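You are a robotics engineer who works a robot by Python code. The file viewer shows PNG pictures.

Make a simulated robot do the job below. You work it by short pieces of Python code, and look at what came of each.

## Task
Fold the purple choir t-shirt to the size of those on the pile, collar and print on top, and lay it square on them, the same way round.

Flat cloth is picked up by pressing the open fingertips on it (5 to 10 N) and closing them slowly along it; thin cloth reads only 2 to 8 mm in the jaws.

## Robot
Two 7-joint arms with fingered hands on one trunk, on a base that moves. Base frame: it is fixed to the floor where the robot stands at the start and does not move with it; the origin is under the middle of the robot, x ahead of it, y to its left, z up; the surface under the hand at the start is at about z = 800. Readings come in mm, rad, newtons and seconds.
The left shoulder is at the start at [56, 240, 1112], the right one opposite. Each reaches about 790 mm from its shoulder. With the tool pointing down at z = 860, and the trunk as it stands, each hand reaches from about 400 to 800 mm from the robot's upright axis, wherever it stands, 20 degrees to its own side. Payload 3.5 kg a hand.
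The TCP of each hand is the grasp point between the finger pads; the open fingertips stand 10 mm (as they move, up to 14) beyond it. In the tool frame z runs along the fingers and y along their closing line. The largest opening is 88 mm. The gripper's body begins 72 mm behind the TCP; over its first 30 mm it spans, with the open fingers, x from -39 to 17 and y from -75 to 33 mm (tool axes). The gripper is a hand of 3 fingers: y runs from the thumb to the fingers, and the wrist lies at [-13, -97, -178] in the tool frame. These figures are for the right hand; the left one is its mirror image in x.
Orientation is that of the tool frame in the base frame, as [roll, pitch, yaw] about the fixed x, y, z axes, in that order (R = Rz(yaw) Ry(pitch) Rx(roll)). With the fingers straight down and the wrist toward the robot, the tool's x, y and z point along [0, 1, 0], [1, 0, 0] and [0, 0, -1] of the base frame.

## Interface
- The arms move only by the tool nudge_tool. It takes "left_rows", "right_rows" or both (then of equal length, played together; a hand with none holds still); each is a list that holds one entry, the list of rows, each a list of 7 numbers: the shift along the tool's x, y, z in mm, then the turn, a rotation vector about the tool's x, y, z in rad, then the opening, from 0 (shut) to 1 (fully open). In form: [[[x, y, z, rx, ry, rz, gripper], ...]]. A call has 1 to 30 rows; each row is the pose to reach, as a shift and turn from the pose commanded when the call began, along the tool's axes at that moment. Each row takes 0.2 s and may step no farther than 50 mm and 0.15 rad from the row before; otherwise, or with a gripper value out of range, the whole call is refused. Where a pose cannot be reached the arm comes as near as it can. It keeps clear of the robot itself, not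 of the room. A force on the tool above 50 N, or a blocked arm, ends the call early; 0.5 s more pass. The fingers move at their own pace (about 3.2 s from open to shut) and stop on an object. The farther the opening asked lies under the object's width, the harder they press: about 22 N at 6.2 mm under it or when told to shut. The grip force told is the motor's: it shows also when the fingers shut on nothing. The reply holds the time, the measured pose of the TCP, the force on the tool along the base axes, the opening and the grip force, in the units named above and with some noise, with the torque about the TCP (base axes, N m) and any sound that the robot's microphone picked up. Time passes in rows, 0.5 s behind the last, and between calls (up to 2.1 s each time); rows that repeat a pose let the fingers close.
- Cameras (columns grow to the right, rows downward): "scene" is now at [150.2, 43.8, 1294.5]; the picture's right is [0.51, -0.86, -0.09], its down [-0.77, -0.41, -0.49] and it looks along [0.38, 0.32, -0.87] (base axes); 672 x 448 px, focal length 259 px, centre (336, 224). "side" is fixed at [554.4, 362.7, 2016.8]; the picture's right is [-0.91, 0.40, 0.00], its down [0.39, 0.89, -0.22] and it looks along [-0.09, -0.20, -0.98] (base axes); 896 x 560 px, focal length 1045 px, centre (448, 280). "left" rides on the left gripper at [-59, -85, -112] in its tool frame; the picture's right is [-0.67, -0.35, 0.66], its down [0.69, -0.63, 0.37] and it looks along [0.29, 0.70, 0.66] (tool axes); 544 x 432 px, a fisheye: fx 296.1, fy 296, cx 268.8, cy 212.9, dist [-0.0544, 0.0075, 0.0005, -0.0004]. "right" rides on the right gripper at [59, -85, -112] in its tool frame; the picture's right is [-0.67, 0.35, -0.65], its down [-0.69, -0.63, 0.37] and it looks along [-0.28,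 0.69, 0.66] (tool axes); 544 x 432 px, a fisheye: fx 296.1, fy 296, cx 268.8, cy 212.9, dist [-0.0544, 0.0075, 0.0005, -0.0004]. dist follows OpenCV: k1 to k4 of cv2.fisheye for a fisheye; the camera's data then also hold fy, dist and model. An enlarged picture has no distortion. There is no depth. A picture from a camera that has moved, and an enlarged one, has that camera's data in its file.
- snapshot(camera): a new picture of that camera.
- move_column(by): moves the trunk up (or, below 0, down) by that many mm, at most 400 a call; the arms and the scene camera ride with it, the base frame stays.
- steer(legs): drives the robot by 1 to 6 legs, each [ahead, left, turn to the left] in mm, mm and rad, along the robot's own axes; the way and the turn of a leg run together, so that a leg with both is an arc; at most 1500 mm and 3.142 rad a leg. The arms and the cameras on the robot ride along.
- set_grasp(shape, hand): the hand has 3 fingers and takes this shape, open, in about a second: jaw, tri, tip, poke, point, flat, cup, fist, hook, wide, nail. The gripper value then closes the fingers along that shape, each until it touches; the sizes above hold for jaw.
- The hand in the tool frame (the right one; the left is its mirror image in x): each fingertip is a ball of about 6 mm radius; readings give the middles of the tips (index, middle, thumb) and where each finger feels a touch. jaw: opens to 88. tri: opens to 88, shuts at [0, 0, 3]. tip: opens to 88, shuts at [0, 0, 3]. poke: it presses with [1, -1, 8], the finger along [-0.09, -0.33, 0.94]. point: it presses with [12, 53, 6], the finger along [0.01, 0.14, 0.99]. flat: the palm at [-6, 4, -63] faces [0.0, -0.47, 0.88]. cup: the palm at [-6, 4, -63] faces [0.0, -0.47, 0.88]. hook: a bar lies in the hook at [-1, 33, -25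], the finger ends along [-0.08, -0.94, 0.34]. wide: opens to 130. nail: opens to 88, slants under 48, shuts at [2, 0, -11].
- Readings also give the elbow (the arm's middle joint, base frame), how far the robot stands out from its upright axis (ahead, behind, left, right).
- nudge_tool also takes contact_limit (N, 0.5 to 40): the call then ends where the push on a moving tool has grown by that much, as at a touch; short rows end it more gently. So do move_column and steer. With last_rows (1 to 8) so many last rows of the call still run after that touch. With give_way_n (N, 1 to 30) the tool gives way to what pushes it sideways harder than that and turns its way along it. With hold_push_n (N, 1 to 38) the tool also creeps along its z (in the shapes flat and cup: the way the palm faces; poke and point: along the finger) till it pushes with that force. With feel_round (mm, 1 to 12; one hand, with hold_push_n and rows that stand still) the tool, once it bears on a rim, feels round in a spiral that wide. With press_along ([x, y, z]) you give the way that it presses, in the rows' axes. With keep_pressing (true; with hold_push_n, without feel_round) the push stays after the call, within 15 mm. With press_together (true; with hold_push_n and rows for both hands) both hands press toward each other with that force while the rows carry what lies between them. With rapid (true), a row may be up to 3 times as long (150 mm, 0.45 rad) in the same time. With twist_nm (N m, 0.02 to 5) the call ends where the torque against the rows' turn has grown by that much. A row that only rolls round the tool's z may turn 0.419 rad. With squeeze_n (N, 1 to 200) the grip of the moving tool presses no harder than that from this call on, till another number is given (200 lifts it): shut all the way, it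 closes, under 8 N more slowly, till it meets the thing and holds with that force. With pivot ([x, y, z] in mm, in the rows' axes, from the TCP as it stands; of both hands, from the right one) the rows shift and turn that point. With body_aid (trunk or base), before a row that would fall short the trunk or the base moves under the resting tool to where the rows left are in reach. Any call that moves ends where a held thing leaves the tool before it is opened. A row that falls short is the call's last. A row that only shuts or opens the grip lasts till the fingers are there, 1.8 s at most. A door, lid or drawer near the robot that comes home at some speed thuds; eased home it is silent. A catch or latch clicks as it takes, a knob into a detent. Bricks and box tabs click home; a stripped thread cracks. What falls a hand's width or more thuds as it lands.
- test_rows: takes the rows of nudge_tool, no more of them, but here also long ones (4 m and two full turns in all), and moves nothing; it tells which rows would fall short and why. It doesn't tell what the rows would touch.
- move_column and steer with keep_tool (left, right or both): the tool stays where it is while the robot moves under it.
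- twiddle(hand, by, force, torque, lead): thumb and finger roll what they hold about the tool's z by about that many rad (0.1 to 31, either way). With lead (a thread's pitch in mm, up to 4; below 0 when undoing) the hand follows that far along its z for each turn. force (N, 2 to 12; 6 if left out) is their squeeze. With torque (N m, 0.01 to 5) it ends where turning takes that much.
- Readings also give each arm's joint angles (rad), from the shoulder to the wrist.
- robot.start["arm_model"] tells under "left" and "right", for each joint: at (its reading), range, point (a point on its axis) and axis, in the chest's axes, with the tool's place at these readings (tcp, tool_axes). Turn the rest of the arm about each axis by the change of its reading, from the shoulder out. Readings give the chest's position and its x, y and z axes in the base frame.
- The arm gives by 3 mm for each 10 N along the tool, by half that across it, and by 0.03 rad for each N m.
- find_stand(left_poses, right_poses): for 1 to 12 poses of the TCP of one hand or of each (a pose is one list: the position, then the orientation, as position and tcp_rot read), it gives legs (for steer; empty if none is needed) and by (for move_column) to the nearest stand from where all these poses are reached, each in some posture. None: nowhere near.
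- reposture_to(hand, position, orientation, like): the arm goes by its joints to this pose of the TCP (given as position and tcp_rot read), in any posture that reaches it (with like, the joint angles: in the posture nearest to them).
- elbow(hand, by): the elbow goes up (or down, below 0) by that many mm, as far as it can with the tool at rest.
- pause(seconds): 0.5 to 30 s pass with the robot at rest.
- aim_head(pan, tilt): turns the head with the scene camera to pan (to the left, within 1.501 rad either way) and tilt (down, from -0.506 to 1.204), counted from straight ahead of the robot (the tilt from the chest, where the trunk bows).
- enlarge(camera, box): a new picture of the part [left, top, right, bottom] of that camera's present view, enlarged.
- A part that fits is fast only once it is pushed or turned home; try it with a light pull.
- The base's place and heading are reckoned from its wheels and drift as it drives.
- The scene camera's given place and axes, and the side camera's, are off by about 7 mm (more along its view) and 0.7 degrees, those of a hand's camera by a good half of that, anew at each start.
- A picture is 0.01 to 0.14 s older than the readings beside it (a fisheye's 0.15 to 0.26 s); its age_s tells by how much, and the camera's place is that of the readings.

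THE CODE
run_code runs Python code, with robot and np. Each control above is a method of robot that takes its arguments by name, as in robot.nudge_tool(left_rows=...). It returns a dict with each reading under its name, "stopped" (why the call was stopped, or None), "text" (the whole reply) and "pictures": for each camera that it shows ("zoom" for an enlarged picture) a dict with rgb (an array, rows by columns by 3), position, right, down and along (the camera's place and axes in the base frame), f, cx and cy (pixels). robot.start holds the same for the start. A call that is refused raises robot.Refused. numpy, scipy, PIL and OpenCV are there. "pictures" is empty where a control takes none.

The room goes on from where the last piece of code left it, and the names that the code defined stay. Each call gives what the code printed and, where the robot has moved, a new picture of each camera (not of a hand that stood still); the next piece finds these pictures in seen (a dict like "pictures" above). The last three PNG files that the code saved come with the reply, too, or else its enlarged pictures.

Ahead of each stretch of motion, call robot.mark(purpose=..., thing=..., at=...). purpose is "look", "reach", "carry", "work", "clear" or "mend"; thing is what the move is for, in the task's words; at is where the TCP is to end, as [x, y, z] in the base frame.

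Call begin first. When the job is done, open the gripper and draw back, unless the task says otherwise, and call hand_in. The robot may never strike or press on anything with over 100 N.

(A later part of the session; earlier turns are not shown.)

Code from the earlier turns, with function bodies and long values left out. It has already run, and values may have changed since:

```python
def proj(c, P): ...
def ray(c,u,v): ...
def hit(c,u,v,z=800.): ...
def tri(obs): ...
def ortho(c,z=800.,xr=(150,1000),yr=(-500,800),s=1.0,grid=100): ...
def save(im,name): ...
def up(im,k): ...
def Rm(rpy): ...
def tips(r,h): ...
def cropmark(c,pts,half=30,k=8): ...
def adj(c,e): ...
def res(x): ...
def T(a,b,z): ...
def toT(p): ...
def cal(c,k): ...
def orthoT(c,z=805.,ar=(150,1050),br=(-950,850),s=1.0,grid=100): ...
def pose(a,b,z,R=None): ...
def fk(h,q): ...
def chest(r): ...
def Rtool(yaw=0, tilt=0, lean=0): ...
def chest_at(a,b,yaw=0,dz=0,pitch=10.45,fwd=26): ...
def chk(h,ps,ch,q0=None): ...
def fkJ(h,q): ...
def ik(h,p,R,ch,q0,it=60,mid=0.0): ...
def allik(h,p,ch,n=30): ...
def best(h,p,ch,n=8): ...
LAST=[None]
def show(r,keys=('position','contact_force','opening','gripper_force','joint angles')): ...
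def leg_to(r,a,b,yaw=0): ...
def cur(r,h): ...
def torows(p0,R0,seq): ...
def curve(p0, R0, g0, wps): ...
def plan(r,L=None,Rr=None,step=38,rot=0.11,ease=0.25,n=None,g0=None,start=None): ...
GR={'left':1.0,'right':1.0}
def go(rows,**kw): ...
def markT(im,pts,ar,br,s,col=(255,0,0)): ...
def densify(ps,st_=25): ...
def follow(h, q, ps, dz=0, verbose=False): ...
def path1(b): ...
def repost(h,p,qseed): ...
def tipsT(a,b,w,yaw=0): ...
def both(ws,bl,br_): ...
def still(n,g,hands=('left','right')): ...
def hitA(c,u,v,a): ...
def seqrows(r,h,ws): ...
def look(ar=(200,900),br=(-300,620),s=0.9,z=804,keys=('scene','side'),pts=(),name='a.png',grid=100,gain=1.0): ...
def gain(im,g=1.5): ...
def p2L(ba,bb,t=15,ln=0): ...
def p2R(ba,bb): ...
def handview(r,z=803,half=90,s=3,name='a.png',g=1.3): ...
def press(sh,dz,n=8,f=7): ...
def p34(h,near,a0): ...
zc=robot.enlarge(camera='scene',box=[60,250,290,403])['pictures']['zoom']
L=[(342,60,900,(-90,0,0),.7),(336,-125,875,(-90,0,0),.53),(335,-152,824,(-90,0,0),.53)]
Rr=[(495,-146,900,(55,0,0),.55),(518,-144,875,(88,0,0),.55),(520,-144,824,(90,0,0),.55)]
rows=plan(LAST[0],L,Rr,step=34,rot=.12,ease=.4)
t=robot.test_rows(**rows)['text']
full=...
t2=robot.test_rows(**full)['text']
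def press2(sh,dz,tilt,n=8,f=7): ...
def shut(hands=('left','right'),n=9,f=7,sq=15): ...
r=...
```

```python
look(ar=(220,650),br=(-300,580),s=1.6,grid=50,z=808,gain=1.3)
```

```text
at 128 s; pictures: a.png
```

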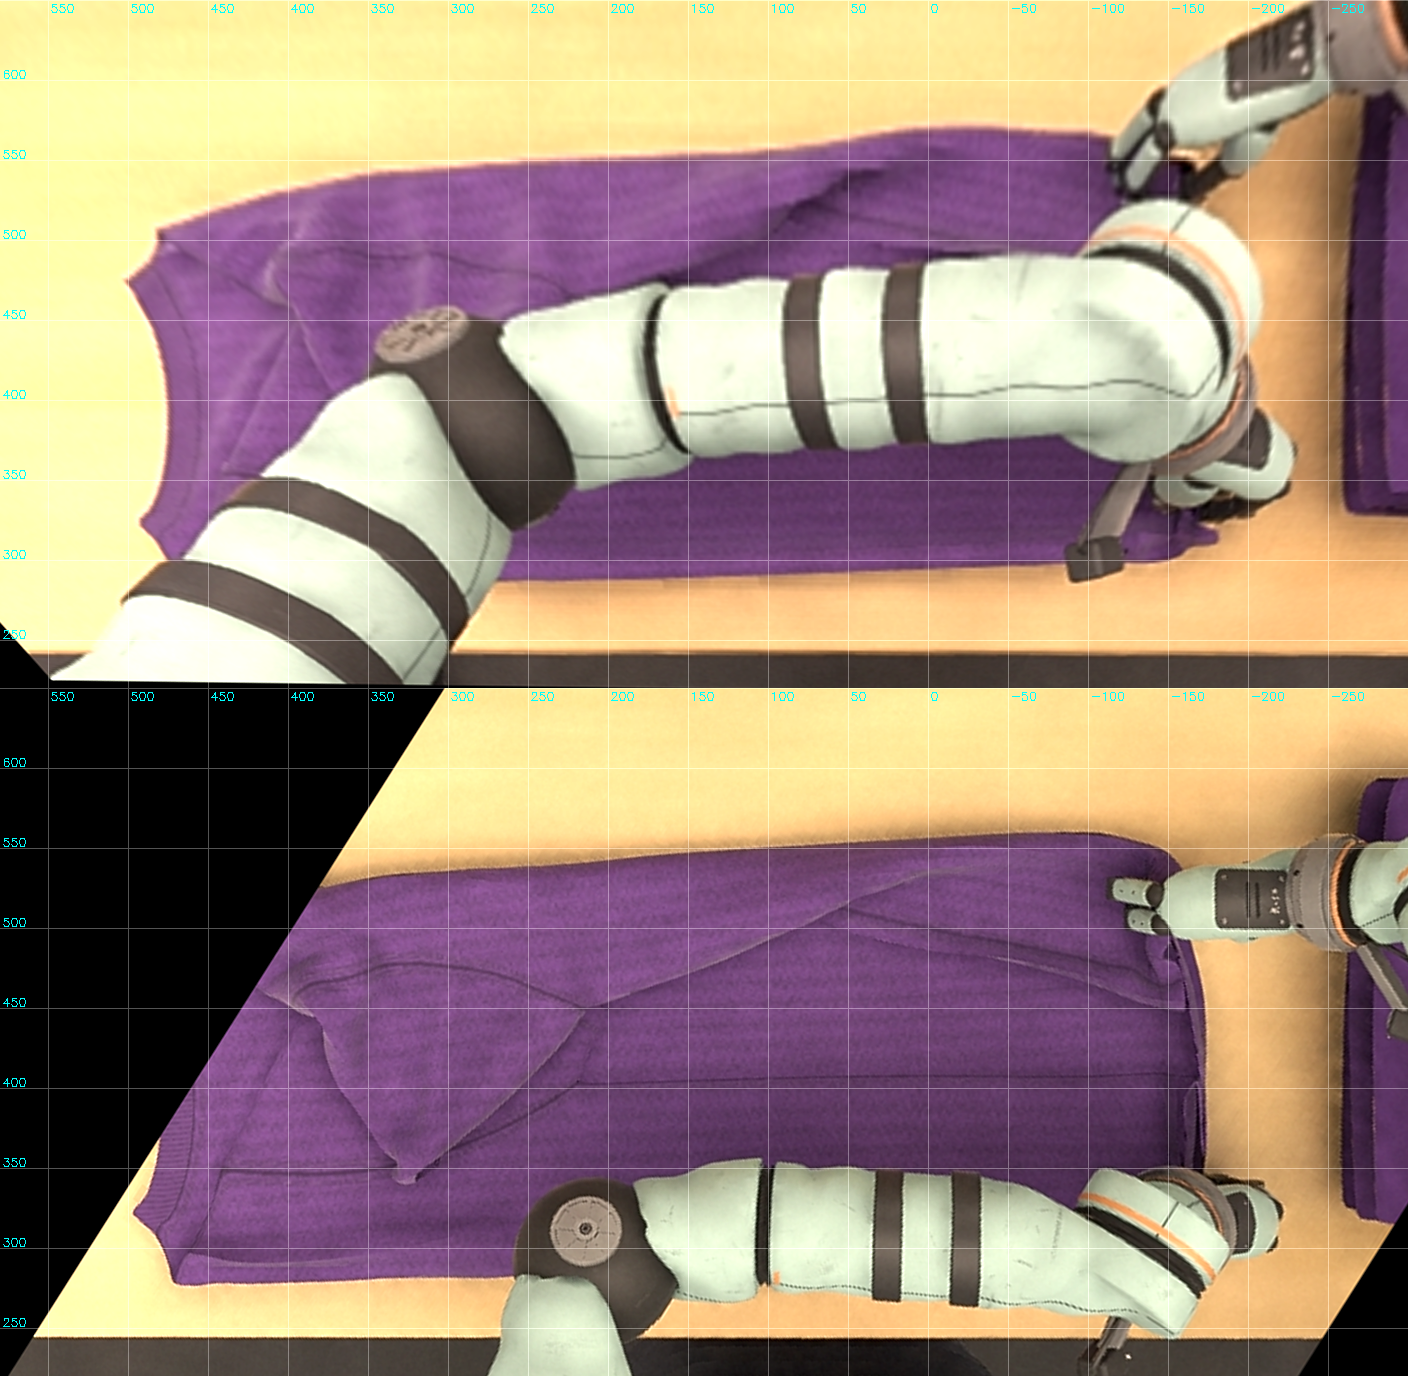

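```python
robot.mark(purpose='work',thing='purple choir t-shirt, fold the hem up to the shoulders',at=T(313,435,830).tolist())
L=[(333,-140,838,(-90,-2,0),0),(330,-60,918,(-90,0,0),0),(325,40,1005,(-90,4,0),0)]
Rr=[(519,-129,838,(90,2,0),0),(516,-50,918,(90,0,0),0),(511,49,1005,(90,-3,0),0)]
rows=plan(LAST[0],L,Rr,step=22,ease=.4)
t=robot.test_rows(**rows)['text']; print(len(rows['left_rows'][0]),t)
if t.startswith('every'):
    r=go(rows)
```

```text
16 every row is in reach
left fingertips at the last pose, as now bent (base frame): [[312.0, 76.0, 1000.0], [327.0, 78.0, 1000.0], [314.0, 92.0, 1001.0]]
right fingertips at the last pose, as now bent (base frame): [[491.0, 131.0, 1000.0], [507.0, 134.0, 1000.0], [497.0, 118.0, 1002.0]]
t 132.7 stopped: None
left T [ 324.1   39.8 1001.8] z [ 0.   -0.07 -1.  ] y [ 0.   -1.    0.07] F [0.2, 1.4, -0.8] open 11.3 gf 15.0 q [ 1.28  0.77 -0.71  2.34  1.97 -1.57  0.63]
right T [ 510.7   48.2 1002.1] z [ 0.   -0.05 -1.  ] y [-0.    1.   -0.05] F [2.3, -2.8, -0.5] open 8.4 gf 14.7 q [ 1.36  0.45 -0.55  1.51  2.07 -1.99  0.22]
base T [-0.3 37.4] hd -0.21 chest [  29.   40. 1115.] pitch 10.6 [-193.0, 261.0]
  > left joints allow a turn about the tool's z of: [1.396, -0.698]
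  > right joints allow a turn about the tool's z of: [2.618, -0.873]
at 133 s; pictures: scene, right, left, side
```

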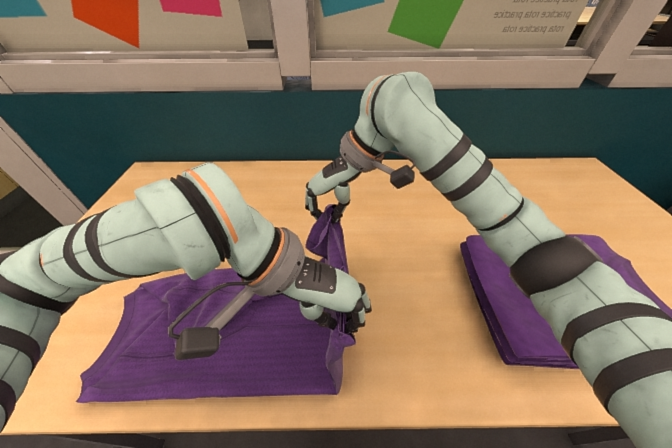

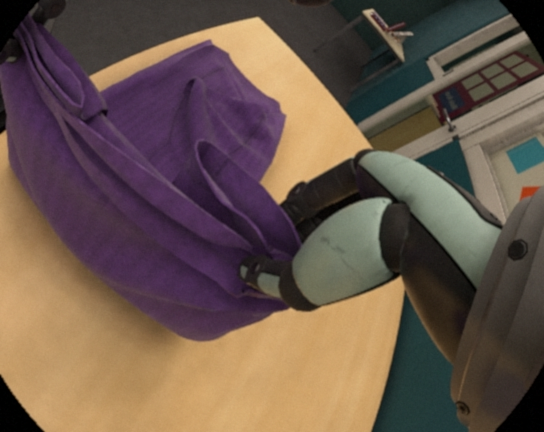

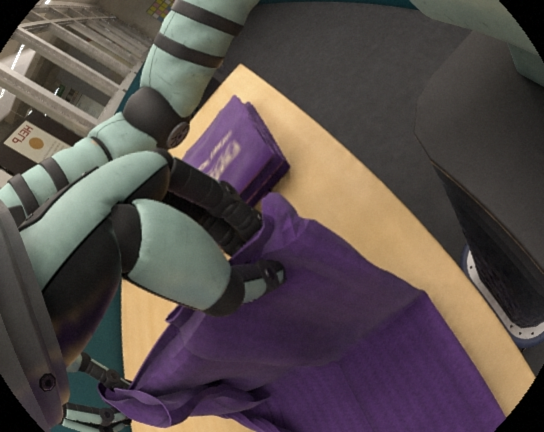

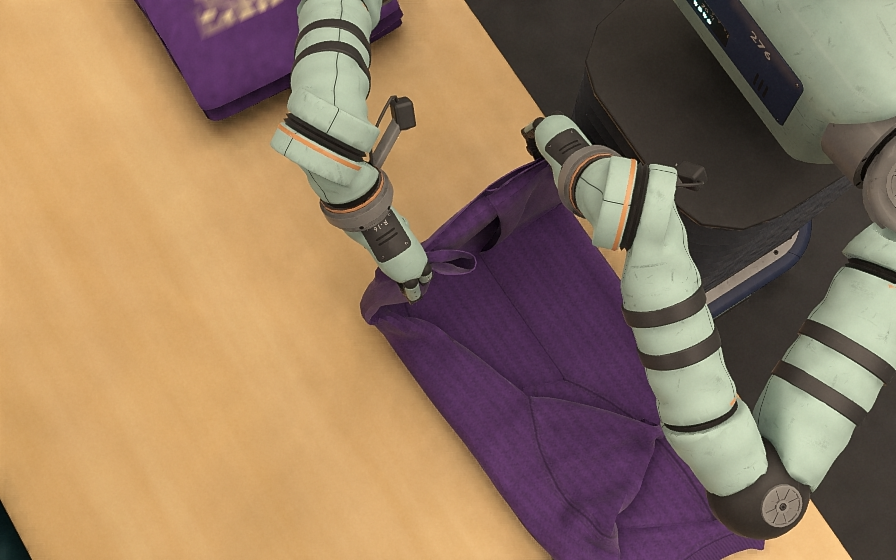

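```python
r=robot.steer(legs=[leg_to(LAST[0],-3,250)]); show(r)
look(ar=(220,650),br=(0,600),s=1.5,grid=50,z=808,gain=1.3)
```

```text
t 135.2 stopped: None
left T [ 322.   254.8 1001.8] z [ 0.   -0.07 -1.  ] y [ 0.01 -1.    0.07] F [-0.1, -0.3, 0.5] open 11.3 gf 14.9 q [ 1.28  0.77 -0.7   2.34  1.96 -1.57  0.63]
right T [ 508.2  264.6 1002.1] z [ 0.   -0.06 -1.  ] y [-0.01  1.   -0.06] F [-1.2, -4.6, -0.6] open 8.4 gf 14.9 q [ 1.36  0.45 -0.55  1.51  2.07 -1.99  0.22]
base T [ -2.3 249.5] hd 0.30 chest [  26.  254. 1115.] pitch 10.6 [-194.0, 261.0]
at 136 s; pictures: scene, right, left, side, a.png
```

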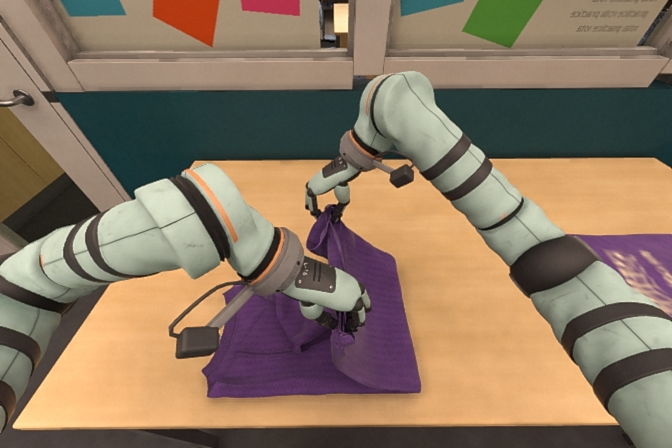

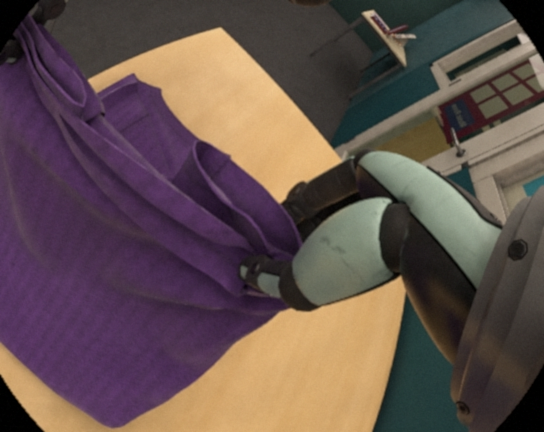

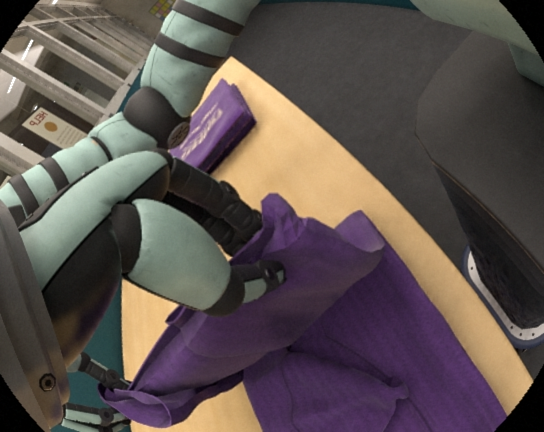

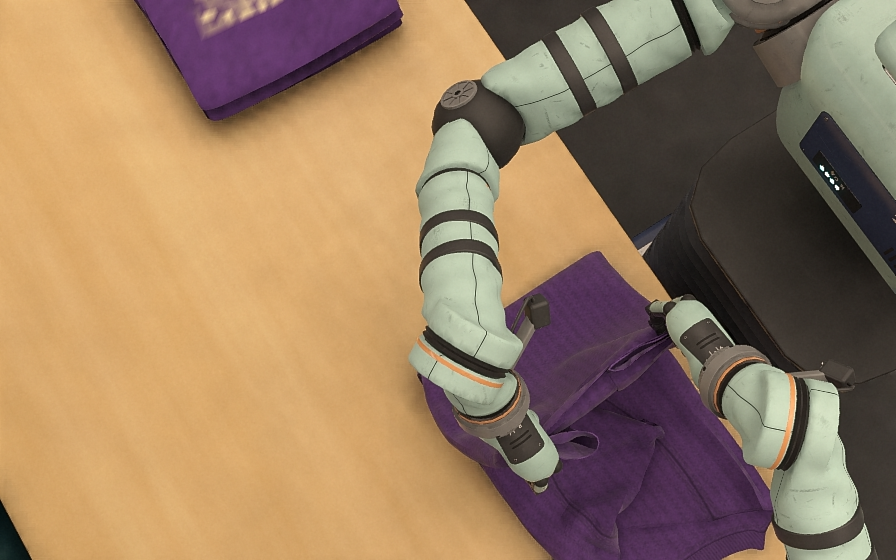

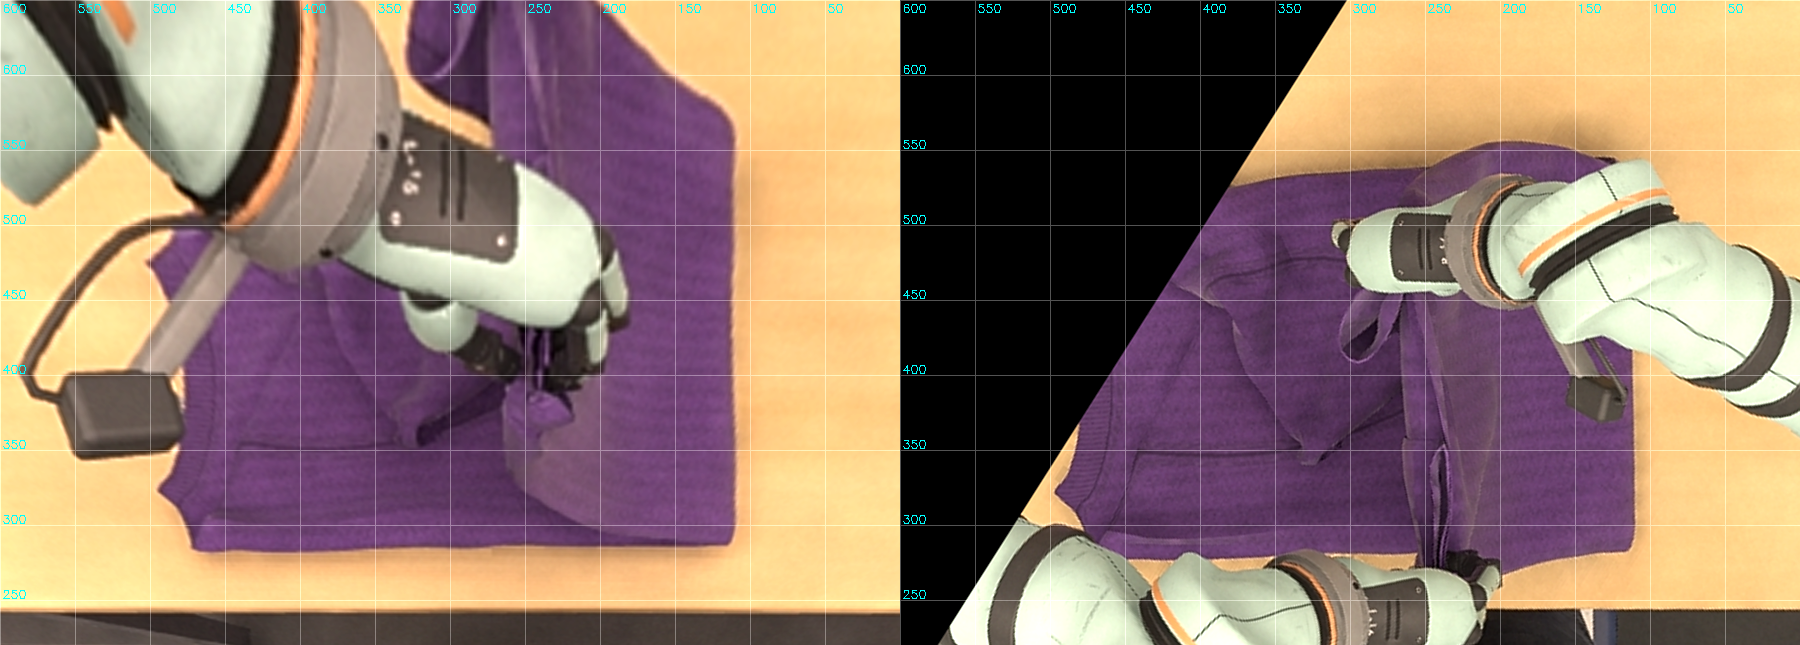

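```python
L=[(318,350,920,(-90,10,0),0),(313,435,829,(-90,15,0),0)]
Rr=[(504,359,920,(90,-6,0),0),(499,443,829,(90,-8,0),0)]
rows=plan(LAST[0],L,Rr,step=20,ease=.5)
t=robot.test_rows(**rows)['text']; print(len(rows['left_rows'][0]),t)
full=plan(LAST[0],L+[(306,470,829,(-90,6,0),.6),(306,470,810,(-90,6,0),.6),(306,470,860,(-90,0,0),0)],Rr+[(486,478,829,(90,-6,0),.6),(486,478,810,(90,-6,0),.6),(486,478,860,(90,0,0),0)],n=30)
t2=robot.test_rows(**full)['text']; print(t2)
if t.startswith('every'):
    r=go(rows); look(ar=(220,650),br=(0,600),s=1.5,grid=50,z=815,gain=1.3)
```

```text
17 every row is in reach
left fingertips at the last pose, as now bent (base frame): [[243.0, 464.0, 830.0], [258.0, 467.0, 830.0], [246.0, 480.0, 828.0]]
right fingertips at the last pose, as now bent (base frame): [[423.0, 517.0, 825.0], [437.0, 520.0, 826.0], [428.0, 505.0, 829.0]]
every row is in reach
left fingertips at the last pose, as now bent (base frame): [[231.0, 498.0, 859.0], [246.0, 500.0, 859.0], [234.0, 514.0, 861.0]]
right fingertips at the last pose, as now bent (base frame): [[405.0, 551.0, 857.0], [419.0, 553.0, 858.0], [411.0, 537.0, 859.0]]
t 139.6 stopped: None
left T [313.  434.8 829.2] z [ 0.   -0.25 -0.97] y [-0.   -0.97  0.25] F [0.2, -0.4, 0.9] open 11.3 gf 15.3 q [ 0.14  1.01 -0.19  2.27  2.06 -1.38 -0.53]
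right T [499.7 442.4 829.1] z [-0.   -0.14 -0.99] y [-0.    0.99 -0.14] F [-0.9, -3.9, 2.5] open 8.4 gf 14.6 q [ 1.45 -0.06 -0.9   0.82  1.63 -1.42 -0.18]
base T [ -2.3 249.4] hd 0.30 chest [  26.  254. 1114.] pitch 10.6 [-194.0, 261.0]
  > left joints allow a turn about the tool's z of: [3.316, -0.698]
  > right joints allow a turn about the tool's z of: [1.571, -0.175]
at 141 s; pictures: scene, right, left, side, a.png
```

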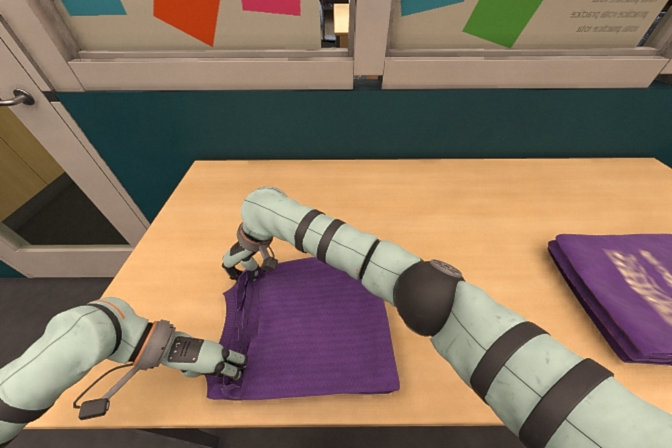

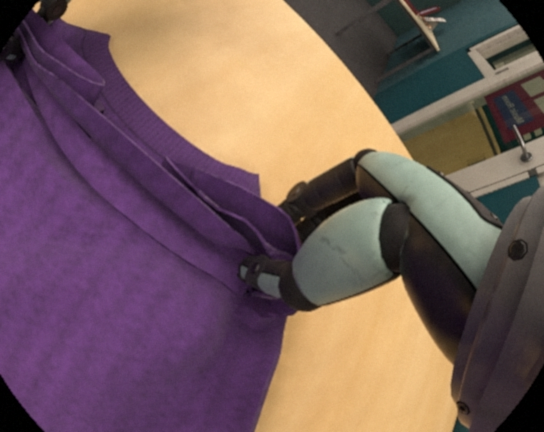

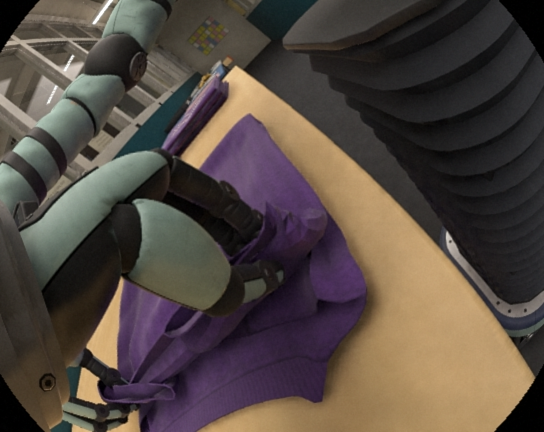

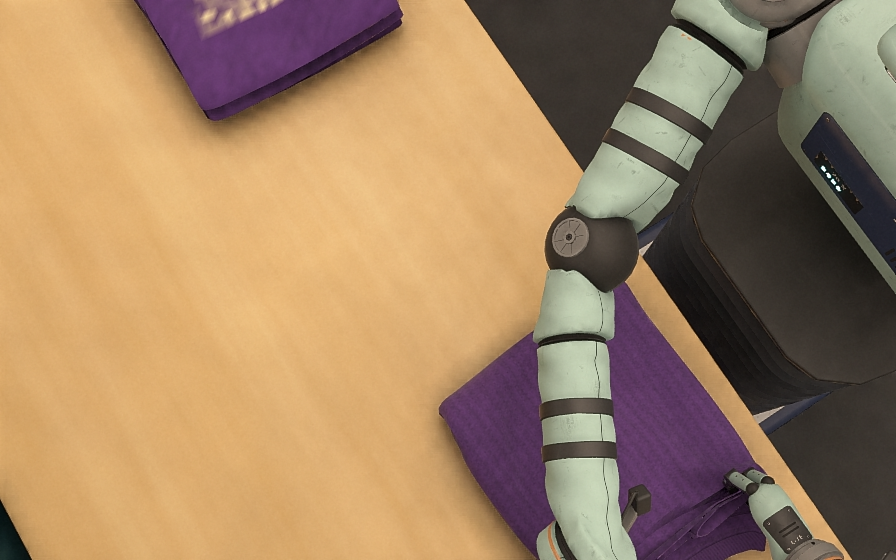

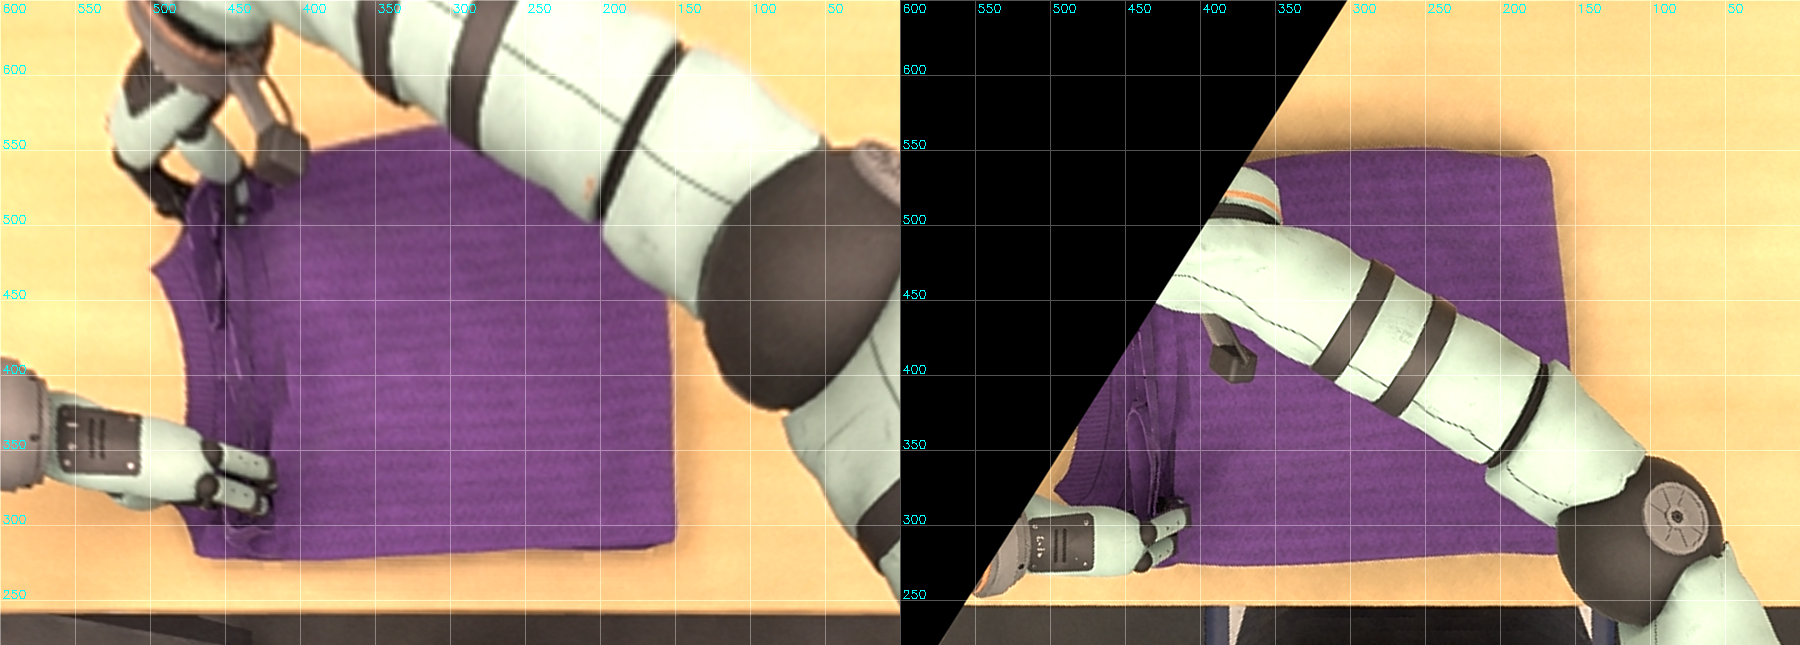

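```python
robot.mark(purpose='reach',thing='folded purple choir t-shirt, shoulders and hem together',at=T(303,462,813).tolist())
r=LAST[0]; n=8
L=[(313-10*f,435+27*f,829-1*f,(-90,15-7*f,0),.13+.43*f) for f in np.linspace(0,1,n+1)[1:]]
Rr=[(499.5-10.5*f,442.5+26.5*f,829-1*f,(90,-8+1*f,0),.1+.46*f) for f in np.linspace(0,1,n+1)[1:]]
rows=dict(left_rows=seqrows(r,'left',L),right_rows=seqrows(r,'right',Rr))
t=robot.test_rows(**rows)['text']; print(t)
full=plan(r,[L[-1],(303,462,812,(-90,8,0),.56),(303,462,812,(-90,20,0),0),(303,450,860,(-90,10,0),0)],[Rr[-1],(489,469,812,(90,-7,0),.56),(489,469,812,(90,-19,0),0),(489,457,860,(90,-10,0),0)],n=20)
print(robot.test_rows(**full)['text'])
if t.startswith('every'):
    r=go(rows); handview(r,z=806,g=1.5)
    zr=robot.enlarge(camera='right',box=[130,130,380,380])['pictures']['zoom']; zl=robot.enlarge(camera='left',box=[170,150,420,400])['pictures']['zoom']
    save(gain(np.hstack([zl['rgb'],zr['rgb']]),1.7),'b.png')
```

```text
every row is in reach
left fingertips at the last pose, as now bent (base frame): [[229.0, 490.0, 828.0], [244.0, 492.0, 828.0], [233.0, 506.0, 827.0]]
right fingertips at the last pose, as now bent (base frame): [[408.0, 542.0, 824.0], [423.0, 545.0, 825.0], [414.0, 529.0, 828.0]]
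right hand would fall short: row 11, 12, 13, 14, 15, 16 (row 11: the arm would meet the robot's body; short by 0.0 mm and 0.052 rad; another posture of the arm reaches the last pose; with body_aid the robot looks for a place from which the rows are in reach)
left fingertips at the last pose, as now bent (base frame): [[231.0, 478.0, 860.0], [246.0, 480.0, 860.0], [235.0, 494.0, 859.0]]
right fingertips at the last pose, as now bent (base frame): [[410.0, 530.0, 856.0], [425.0, 532.0, 857.0], [416.0, 517.0, 860.0]]
t 144.5 stopped: None
left T [303.3 461.5 827.8] z [ 0.   -0.15 -0.99] y [ 0.   -0.99  0.15] F [1.0, 0.1, 0.2] open 47.8 gf 0.1 q [ 0.1   1.09 -0.16  2.31  2.05 -1.4  -0.5 ]
right T [488.2 468.7 828.3] z [ 0.   -0.12 -0.99] y [-0.    0.99 -0.12] F [-0.8, -2.8, -0.2] open 48.7 gf 0.0 q [ 1.57 -0.08 -1.16  0.74  1.84 -1.22 -0.21]
base T [ -2.3 249.4] hd 0.30 chest [  25.  254. 1115.] pitch 10.5 [-194.0, 261.0]
  > left joints allow a turn about the tool's z of: [3.142, -0.698]
  > right joints allow a turn about the tool's z of: [1.222, -0.175]
at 145 s; pictures: scene, right, left, side, a.png, b.png
```

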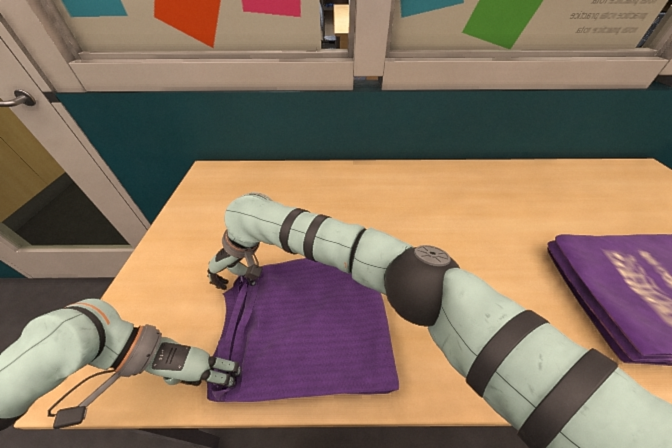

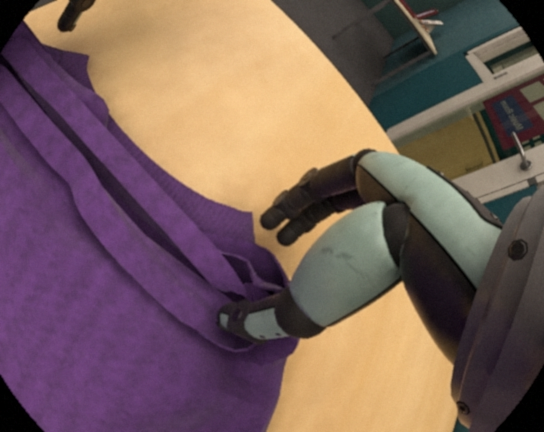

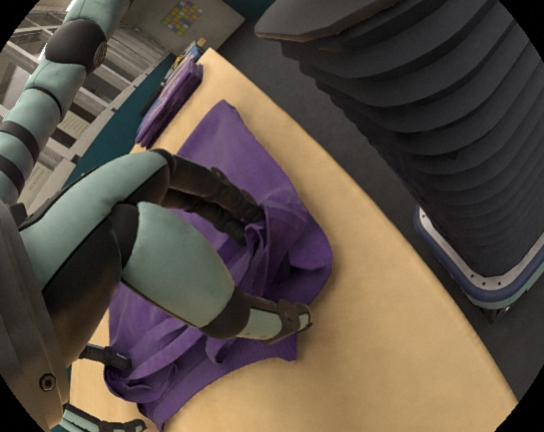

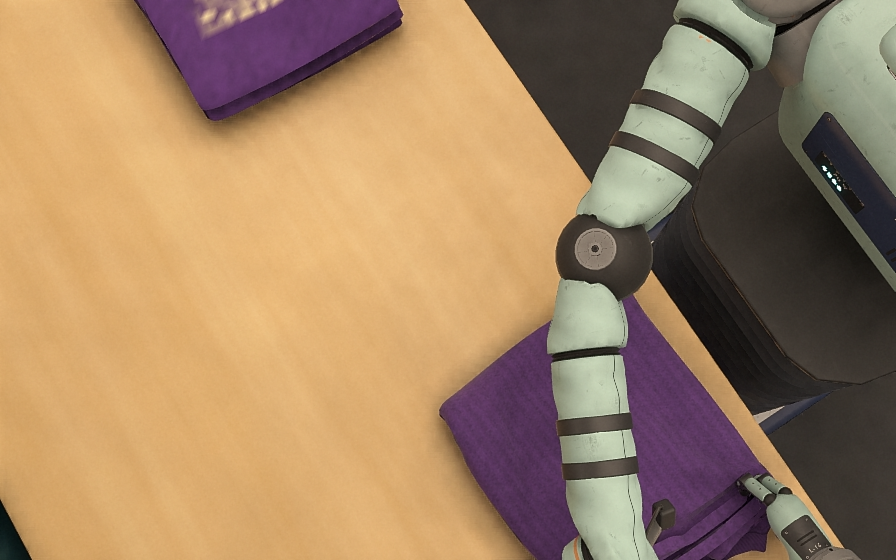

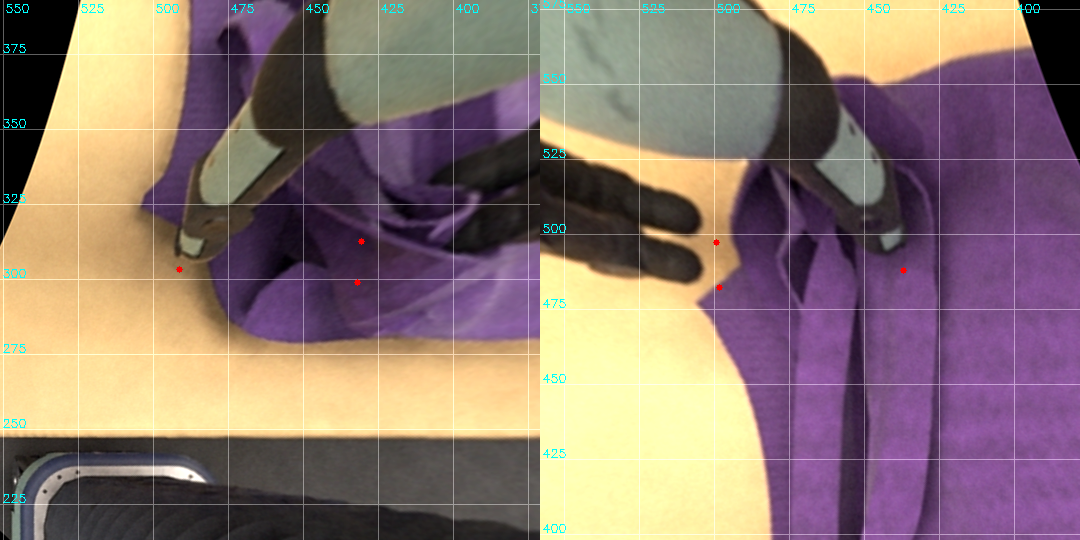

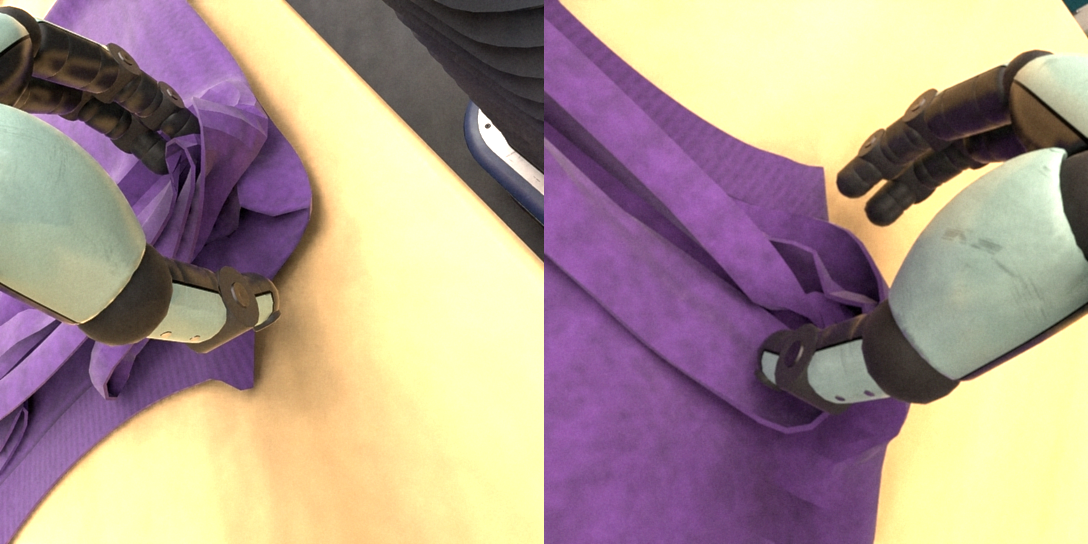

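```python
robot.mark(purpose='work',thing='folded purple choir t-shirt, pinch shoulders and hem',at=T(303,461,814).tolist())
r=press2({'left':(0,0),'right':(0,2)},{'left':9,'right':9},{'left':0,'right':0},n=8,f=8)
print(r['left_fingertips'],r['right_fingertips'])
for h in ('left','right'): print(np.round([toT(t) for t in tips(r,h)],1).tolist())
```

```text
t 146.6 stopped: None
left T [302.6 459.  814.4] z [ 0.   -0.15 -0.99] y [ 0.   -0.99  0.15] F [2.1, 1.6, 8.4] open 48.1 gf 0.1 q [ 0.09  1.06 -0.18  2.29  2.01 -1.4  -0.53]
right T [488.3 468.6 814.2] z [ 0.   -0.12 -0.99] y [-0.    0.99 -0.12] F [0.1, -3.5, 9.2] open 51.0 gf 0.0 q [ 1.55 -0.1  -1.15  0.69  1.83 -1.2  -0.26]
base T [ -2.2 249.4] hd 0.30 chest [  24.  253. 1116.] pitch 10.4 [-194.0, 261.0]
  > left_mean force: [1.66, 1.28, 7.36]
  > left_touch: [-, -, [-2.9, -34.9, 8.8]]
  > right_mean force: [0.06, -3.66, 6.96]
  > left joints allow a turn about the tool's z of: [3.316, -0.698]
  > right joints allow a turn about the tool's z of: [1.222, 0.0]
[[-4.7, 29.5, 2.9], [8.6, 30.4, 3.2], [1.0, -31.4, 1.8]] [[6.0, 30.1, 2.8], [-8.9, 31.1, 3.2], [-0.4, -31.6, 2.9]]
[[297.9, 429.4, 815.9], [311.2, 428.5, 815.8], [303.5, 489.8, 808.0]]
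[[482.3, 498.1, 807.7], [497.2, 499.1, 807.2], [488.8, 436.8, 815.2]]
at 147 s; pictures: scene, right, left, side
```

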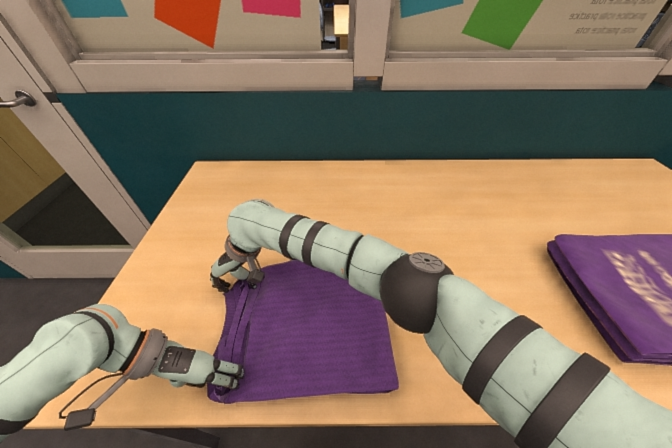

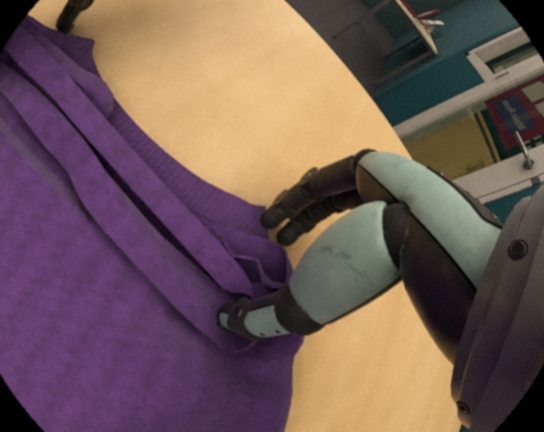

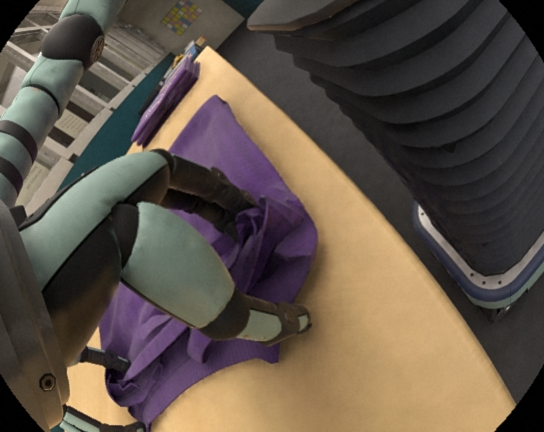

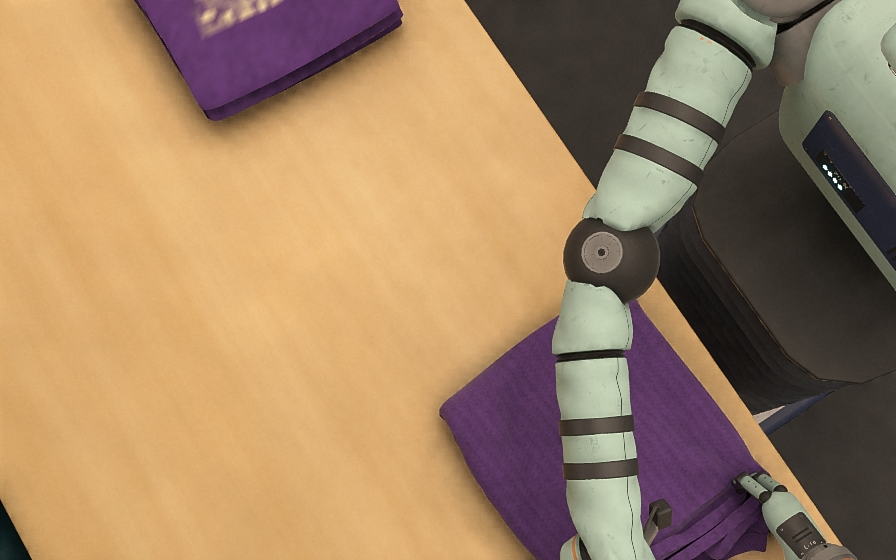

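```python
n=10; fs=list(np.linspace(0,1,n+1)[1:])+[1]
rows={'left_rows':[[[0,0,2.0*f,-np.radians(11*f**1.5),0,0,float(.56*(1-f))] for f in fs]],
      'right_rows':[[[0,0,2.5*f,np.radians(5.5*f**1.5),0,0,float(.56*(1-f))] for f in fs]]}
t=robot.test_rows(**rows)['text']; print(t)
if t.startswith('every'):
    r=go(rows,hold_push_n=8,squeeze_n=20)
    print(r['left_fingertips'],r['right_fingertips'])
    for h in ('left','right'): print(np.round([toT(t) for t in tips(r,h)],1).tolist())
    zr=robot.enlarge(camera='right',box=[160,150,360,350])['pictures']['zoom']; zl=robot.enlarge(camera='left',box=[180,170,380,370])['pictures']['zoom']
    save(gain(np.hstack([zl['rgb'],zr['rgb']]),1.7),'b.png')
    save(gain(robot.enlarge(camera='scene',box=[150,250,330,420])['pictures']['zoom']['rgb'],1.6),'c.png')
```

```text
every row is in reach
left fingertips at the last pose, as now bent (base frame): [[233.0, 468.0, 818.0], [246.0, 470.0, 818.0], [230.0, 527.0, 799.0]]
right fingertips at the last pose, as now bent (base frame): [[406.0, 562.0, 800.0], [420.0, 565.0, 800.0], [420.0, 504.0, 813.0]]
t 149.3 stopped: None
left T [302.1 458.2 814.1] z [-0.   -0.33 -0.94] y [-0.   -0.94  0.33] F [0.4, -0.9, 7.0] open 9.9 gf 20.2 q [ 0.01  0.99 -0.11  2.19  2.19 -1.38 -0.75]
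right T [487.2 468.4 812.4] z [-0.   -0.22 -0.98] y [ 0.    0.98 -0.22] F [-2.9, -2.5, 10.2] open 9.6 gf 20.3 q [ 1.62 -0.21 -1.15  0.5   1.86 -1.28 -0.28]
base T [ -2.3 249.4] hd 0.30 chest [  23.  253. 1116.] pitch 10.3 [-194.0, 261.0]
  > left joints allow a turn about the tool's z of: [3.142, -1.047]
  > right joints allow a turn about the tool's z of: [1.047, 0.0]
[[-6.6, 9.9, 2.7], [8.9, 10.9, 3.5], [-1.9, -4.6, -0.3]] [[4.5, 7.4, 2.2], [-10.0, 9.9, 2.1], [0.1, -5.5, 0.9]]
[[295.5, 448.0, 814.8], [311.0, 446.7, 814.4], [300.3, 462.6, 812.9]]
[[482.7, 475.2, 808.7], [497.2, 477.6, 808.2], [487.1, 462.9, 812.7]]
at 151 s; pictures: scene, right, left, side, b.png, c.png
```

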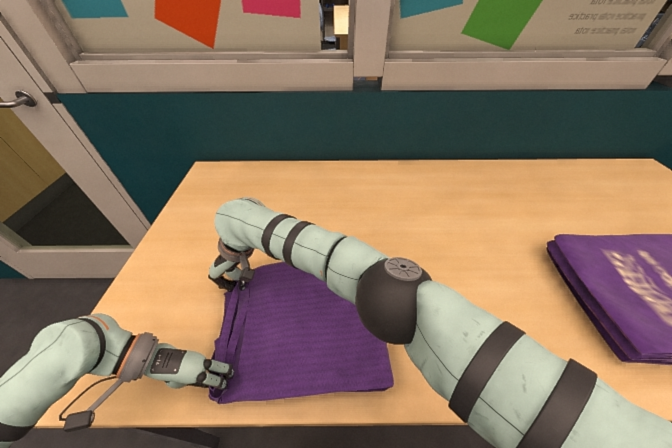

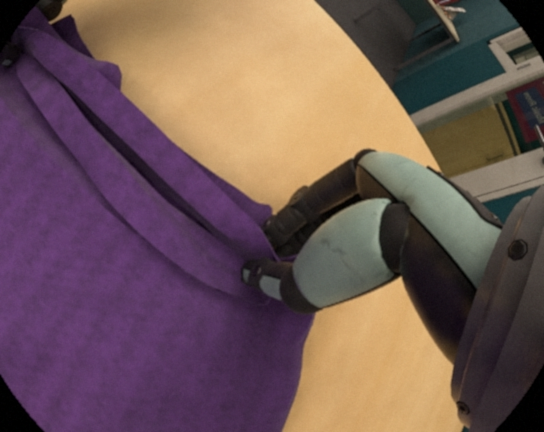

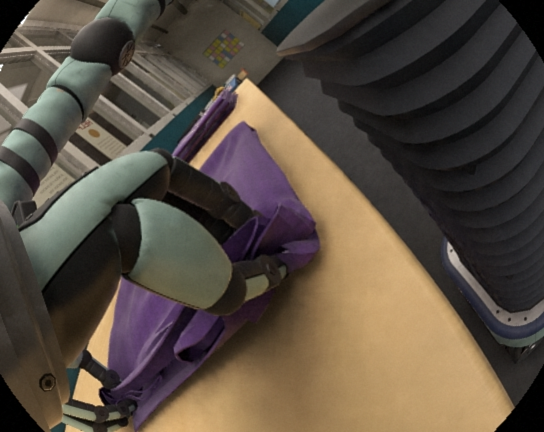

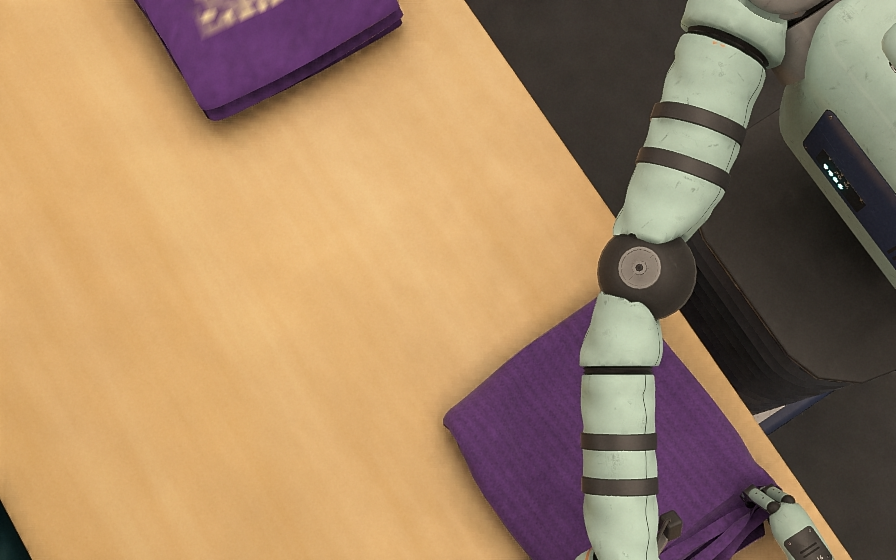

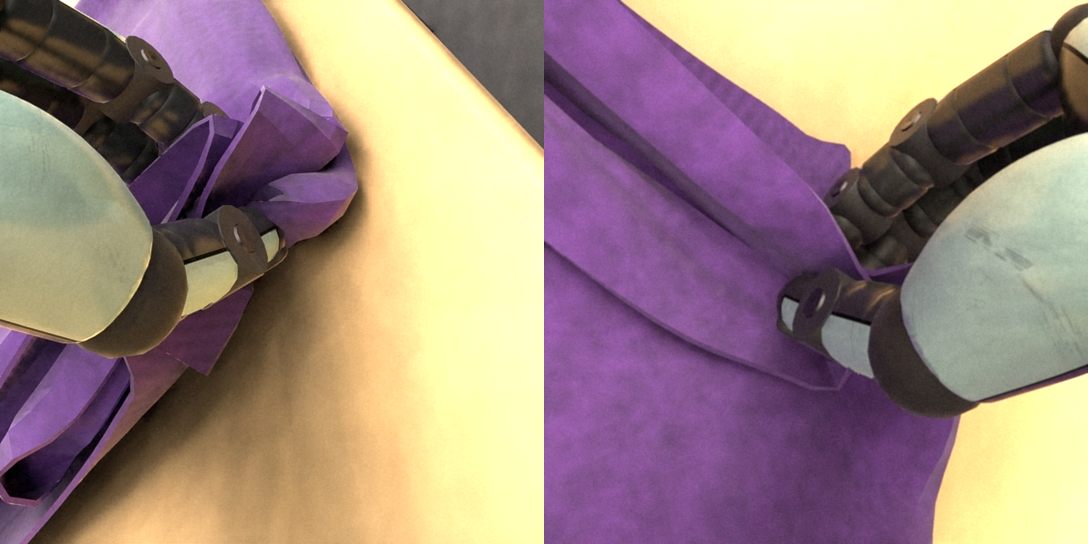

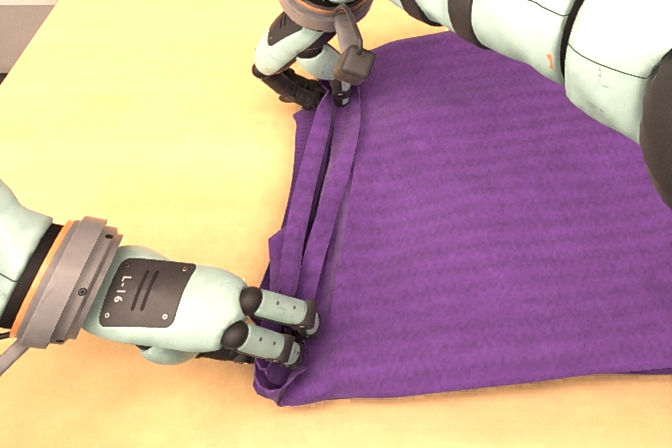

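```python
robot.mark(purpose='carry',thing='folded purple choir t-shirt to the pile',at=T(348,-572,890).tolist())
rows=plan(LAST[0],[(302,455,830,(-90,18,0),0),(303,420,890,(-90,10,0),0)],[(487,464,830,(90,-11,0),0),(488,428,890,(90,-4,0),0)],step=12,ease=.5)
t=robot.test_rows(**rows)['text']; print(len(rows['left_rows'][0]),t)
if t.startswith('every'):
    r=go(rows); print(r['left_fingertips'],r['right_fingertips'])
    zr=robot.enlarge(camera='right',box=[130,120,390,380])['pictures']['zoom']; zl=robot.enlarge(camera='left',box=[150,150,410,410])['pictures']['zoom']
    save(gain(np.hstack([zl['rgb'],zr['rgb']]),1.7),'b.png')
    save(gain(robot.enlarge(camera='scene',box=[140,220,350,420])['pictures']['zoom']['rgb'],1.6),'c.png')
```

```text
10 every row is in reach
left fingertips at the last pose, as now bent (base frame): [[236.0, 450.0, 886.0], [251.0, 451.0, 886.0], [237.0, 464.0, 886.0]]
right fingertips at the last pose, as now bent (base frame): [[417.0, 501.0, 884.0], [429.0, 506.0, 884.0], [423.0, 488.0, 886.0]]
t 154.2 stopped: None
left T [303.7 420.8 887.1] z [ 0.   -0.18 -0.98] y [ 0.01 -0.98  0.18] F [0.3, 0.6, -0.4] open 7.2 gf 19.7 q [ 0.3   1.17 -0.21  2.43  2.08 -1.34 -0.27]
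right T [488.8 427.9 887.4] z [-0.   -0.07 -1.  ] y [ 0.    1.   -0.07] F [-0.2, -0.1, -1.8] open 7.0 gf 20.3 q [ 1.64  0.2  -1.24  1.12  1.96 -1.18 -0.07]
base T [ -2.3 249.4] hd 0.30 chest [  26.  253. 1115.] pitch 10.5 [-194.0, 261.0]
  > left joints allow a turn about the tool's z of: [3.142, -0.175]
  > right joints allow a turn about the tool's z of: [1.571, -0.524]
[[-2.8, 10.0, 2.2], [9.3, 7.4, 3.4], [-0.6, -5.4, -0.8]] [[6.3, 7.2, 2.3], [-8.4, 9.4, 2.3], [2.0, -5.1, 1.5]]
at 155 s; pictures: scene, right, left, side, b.png, c.png
```

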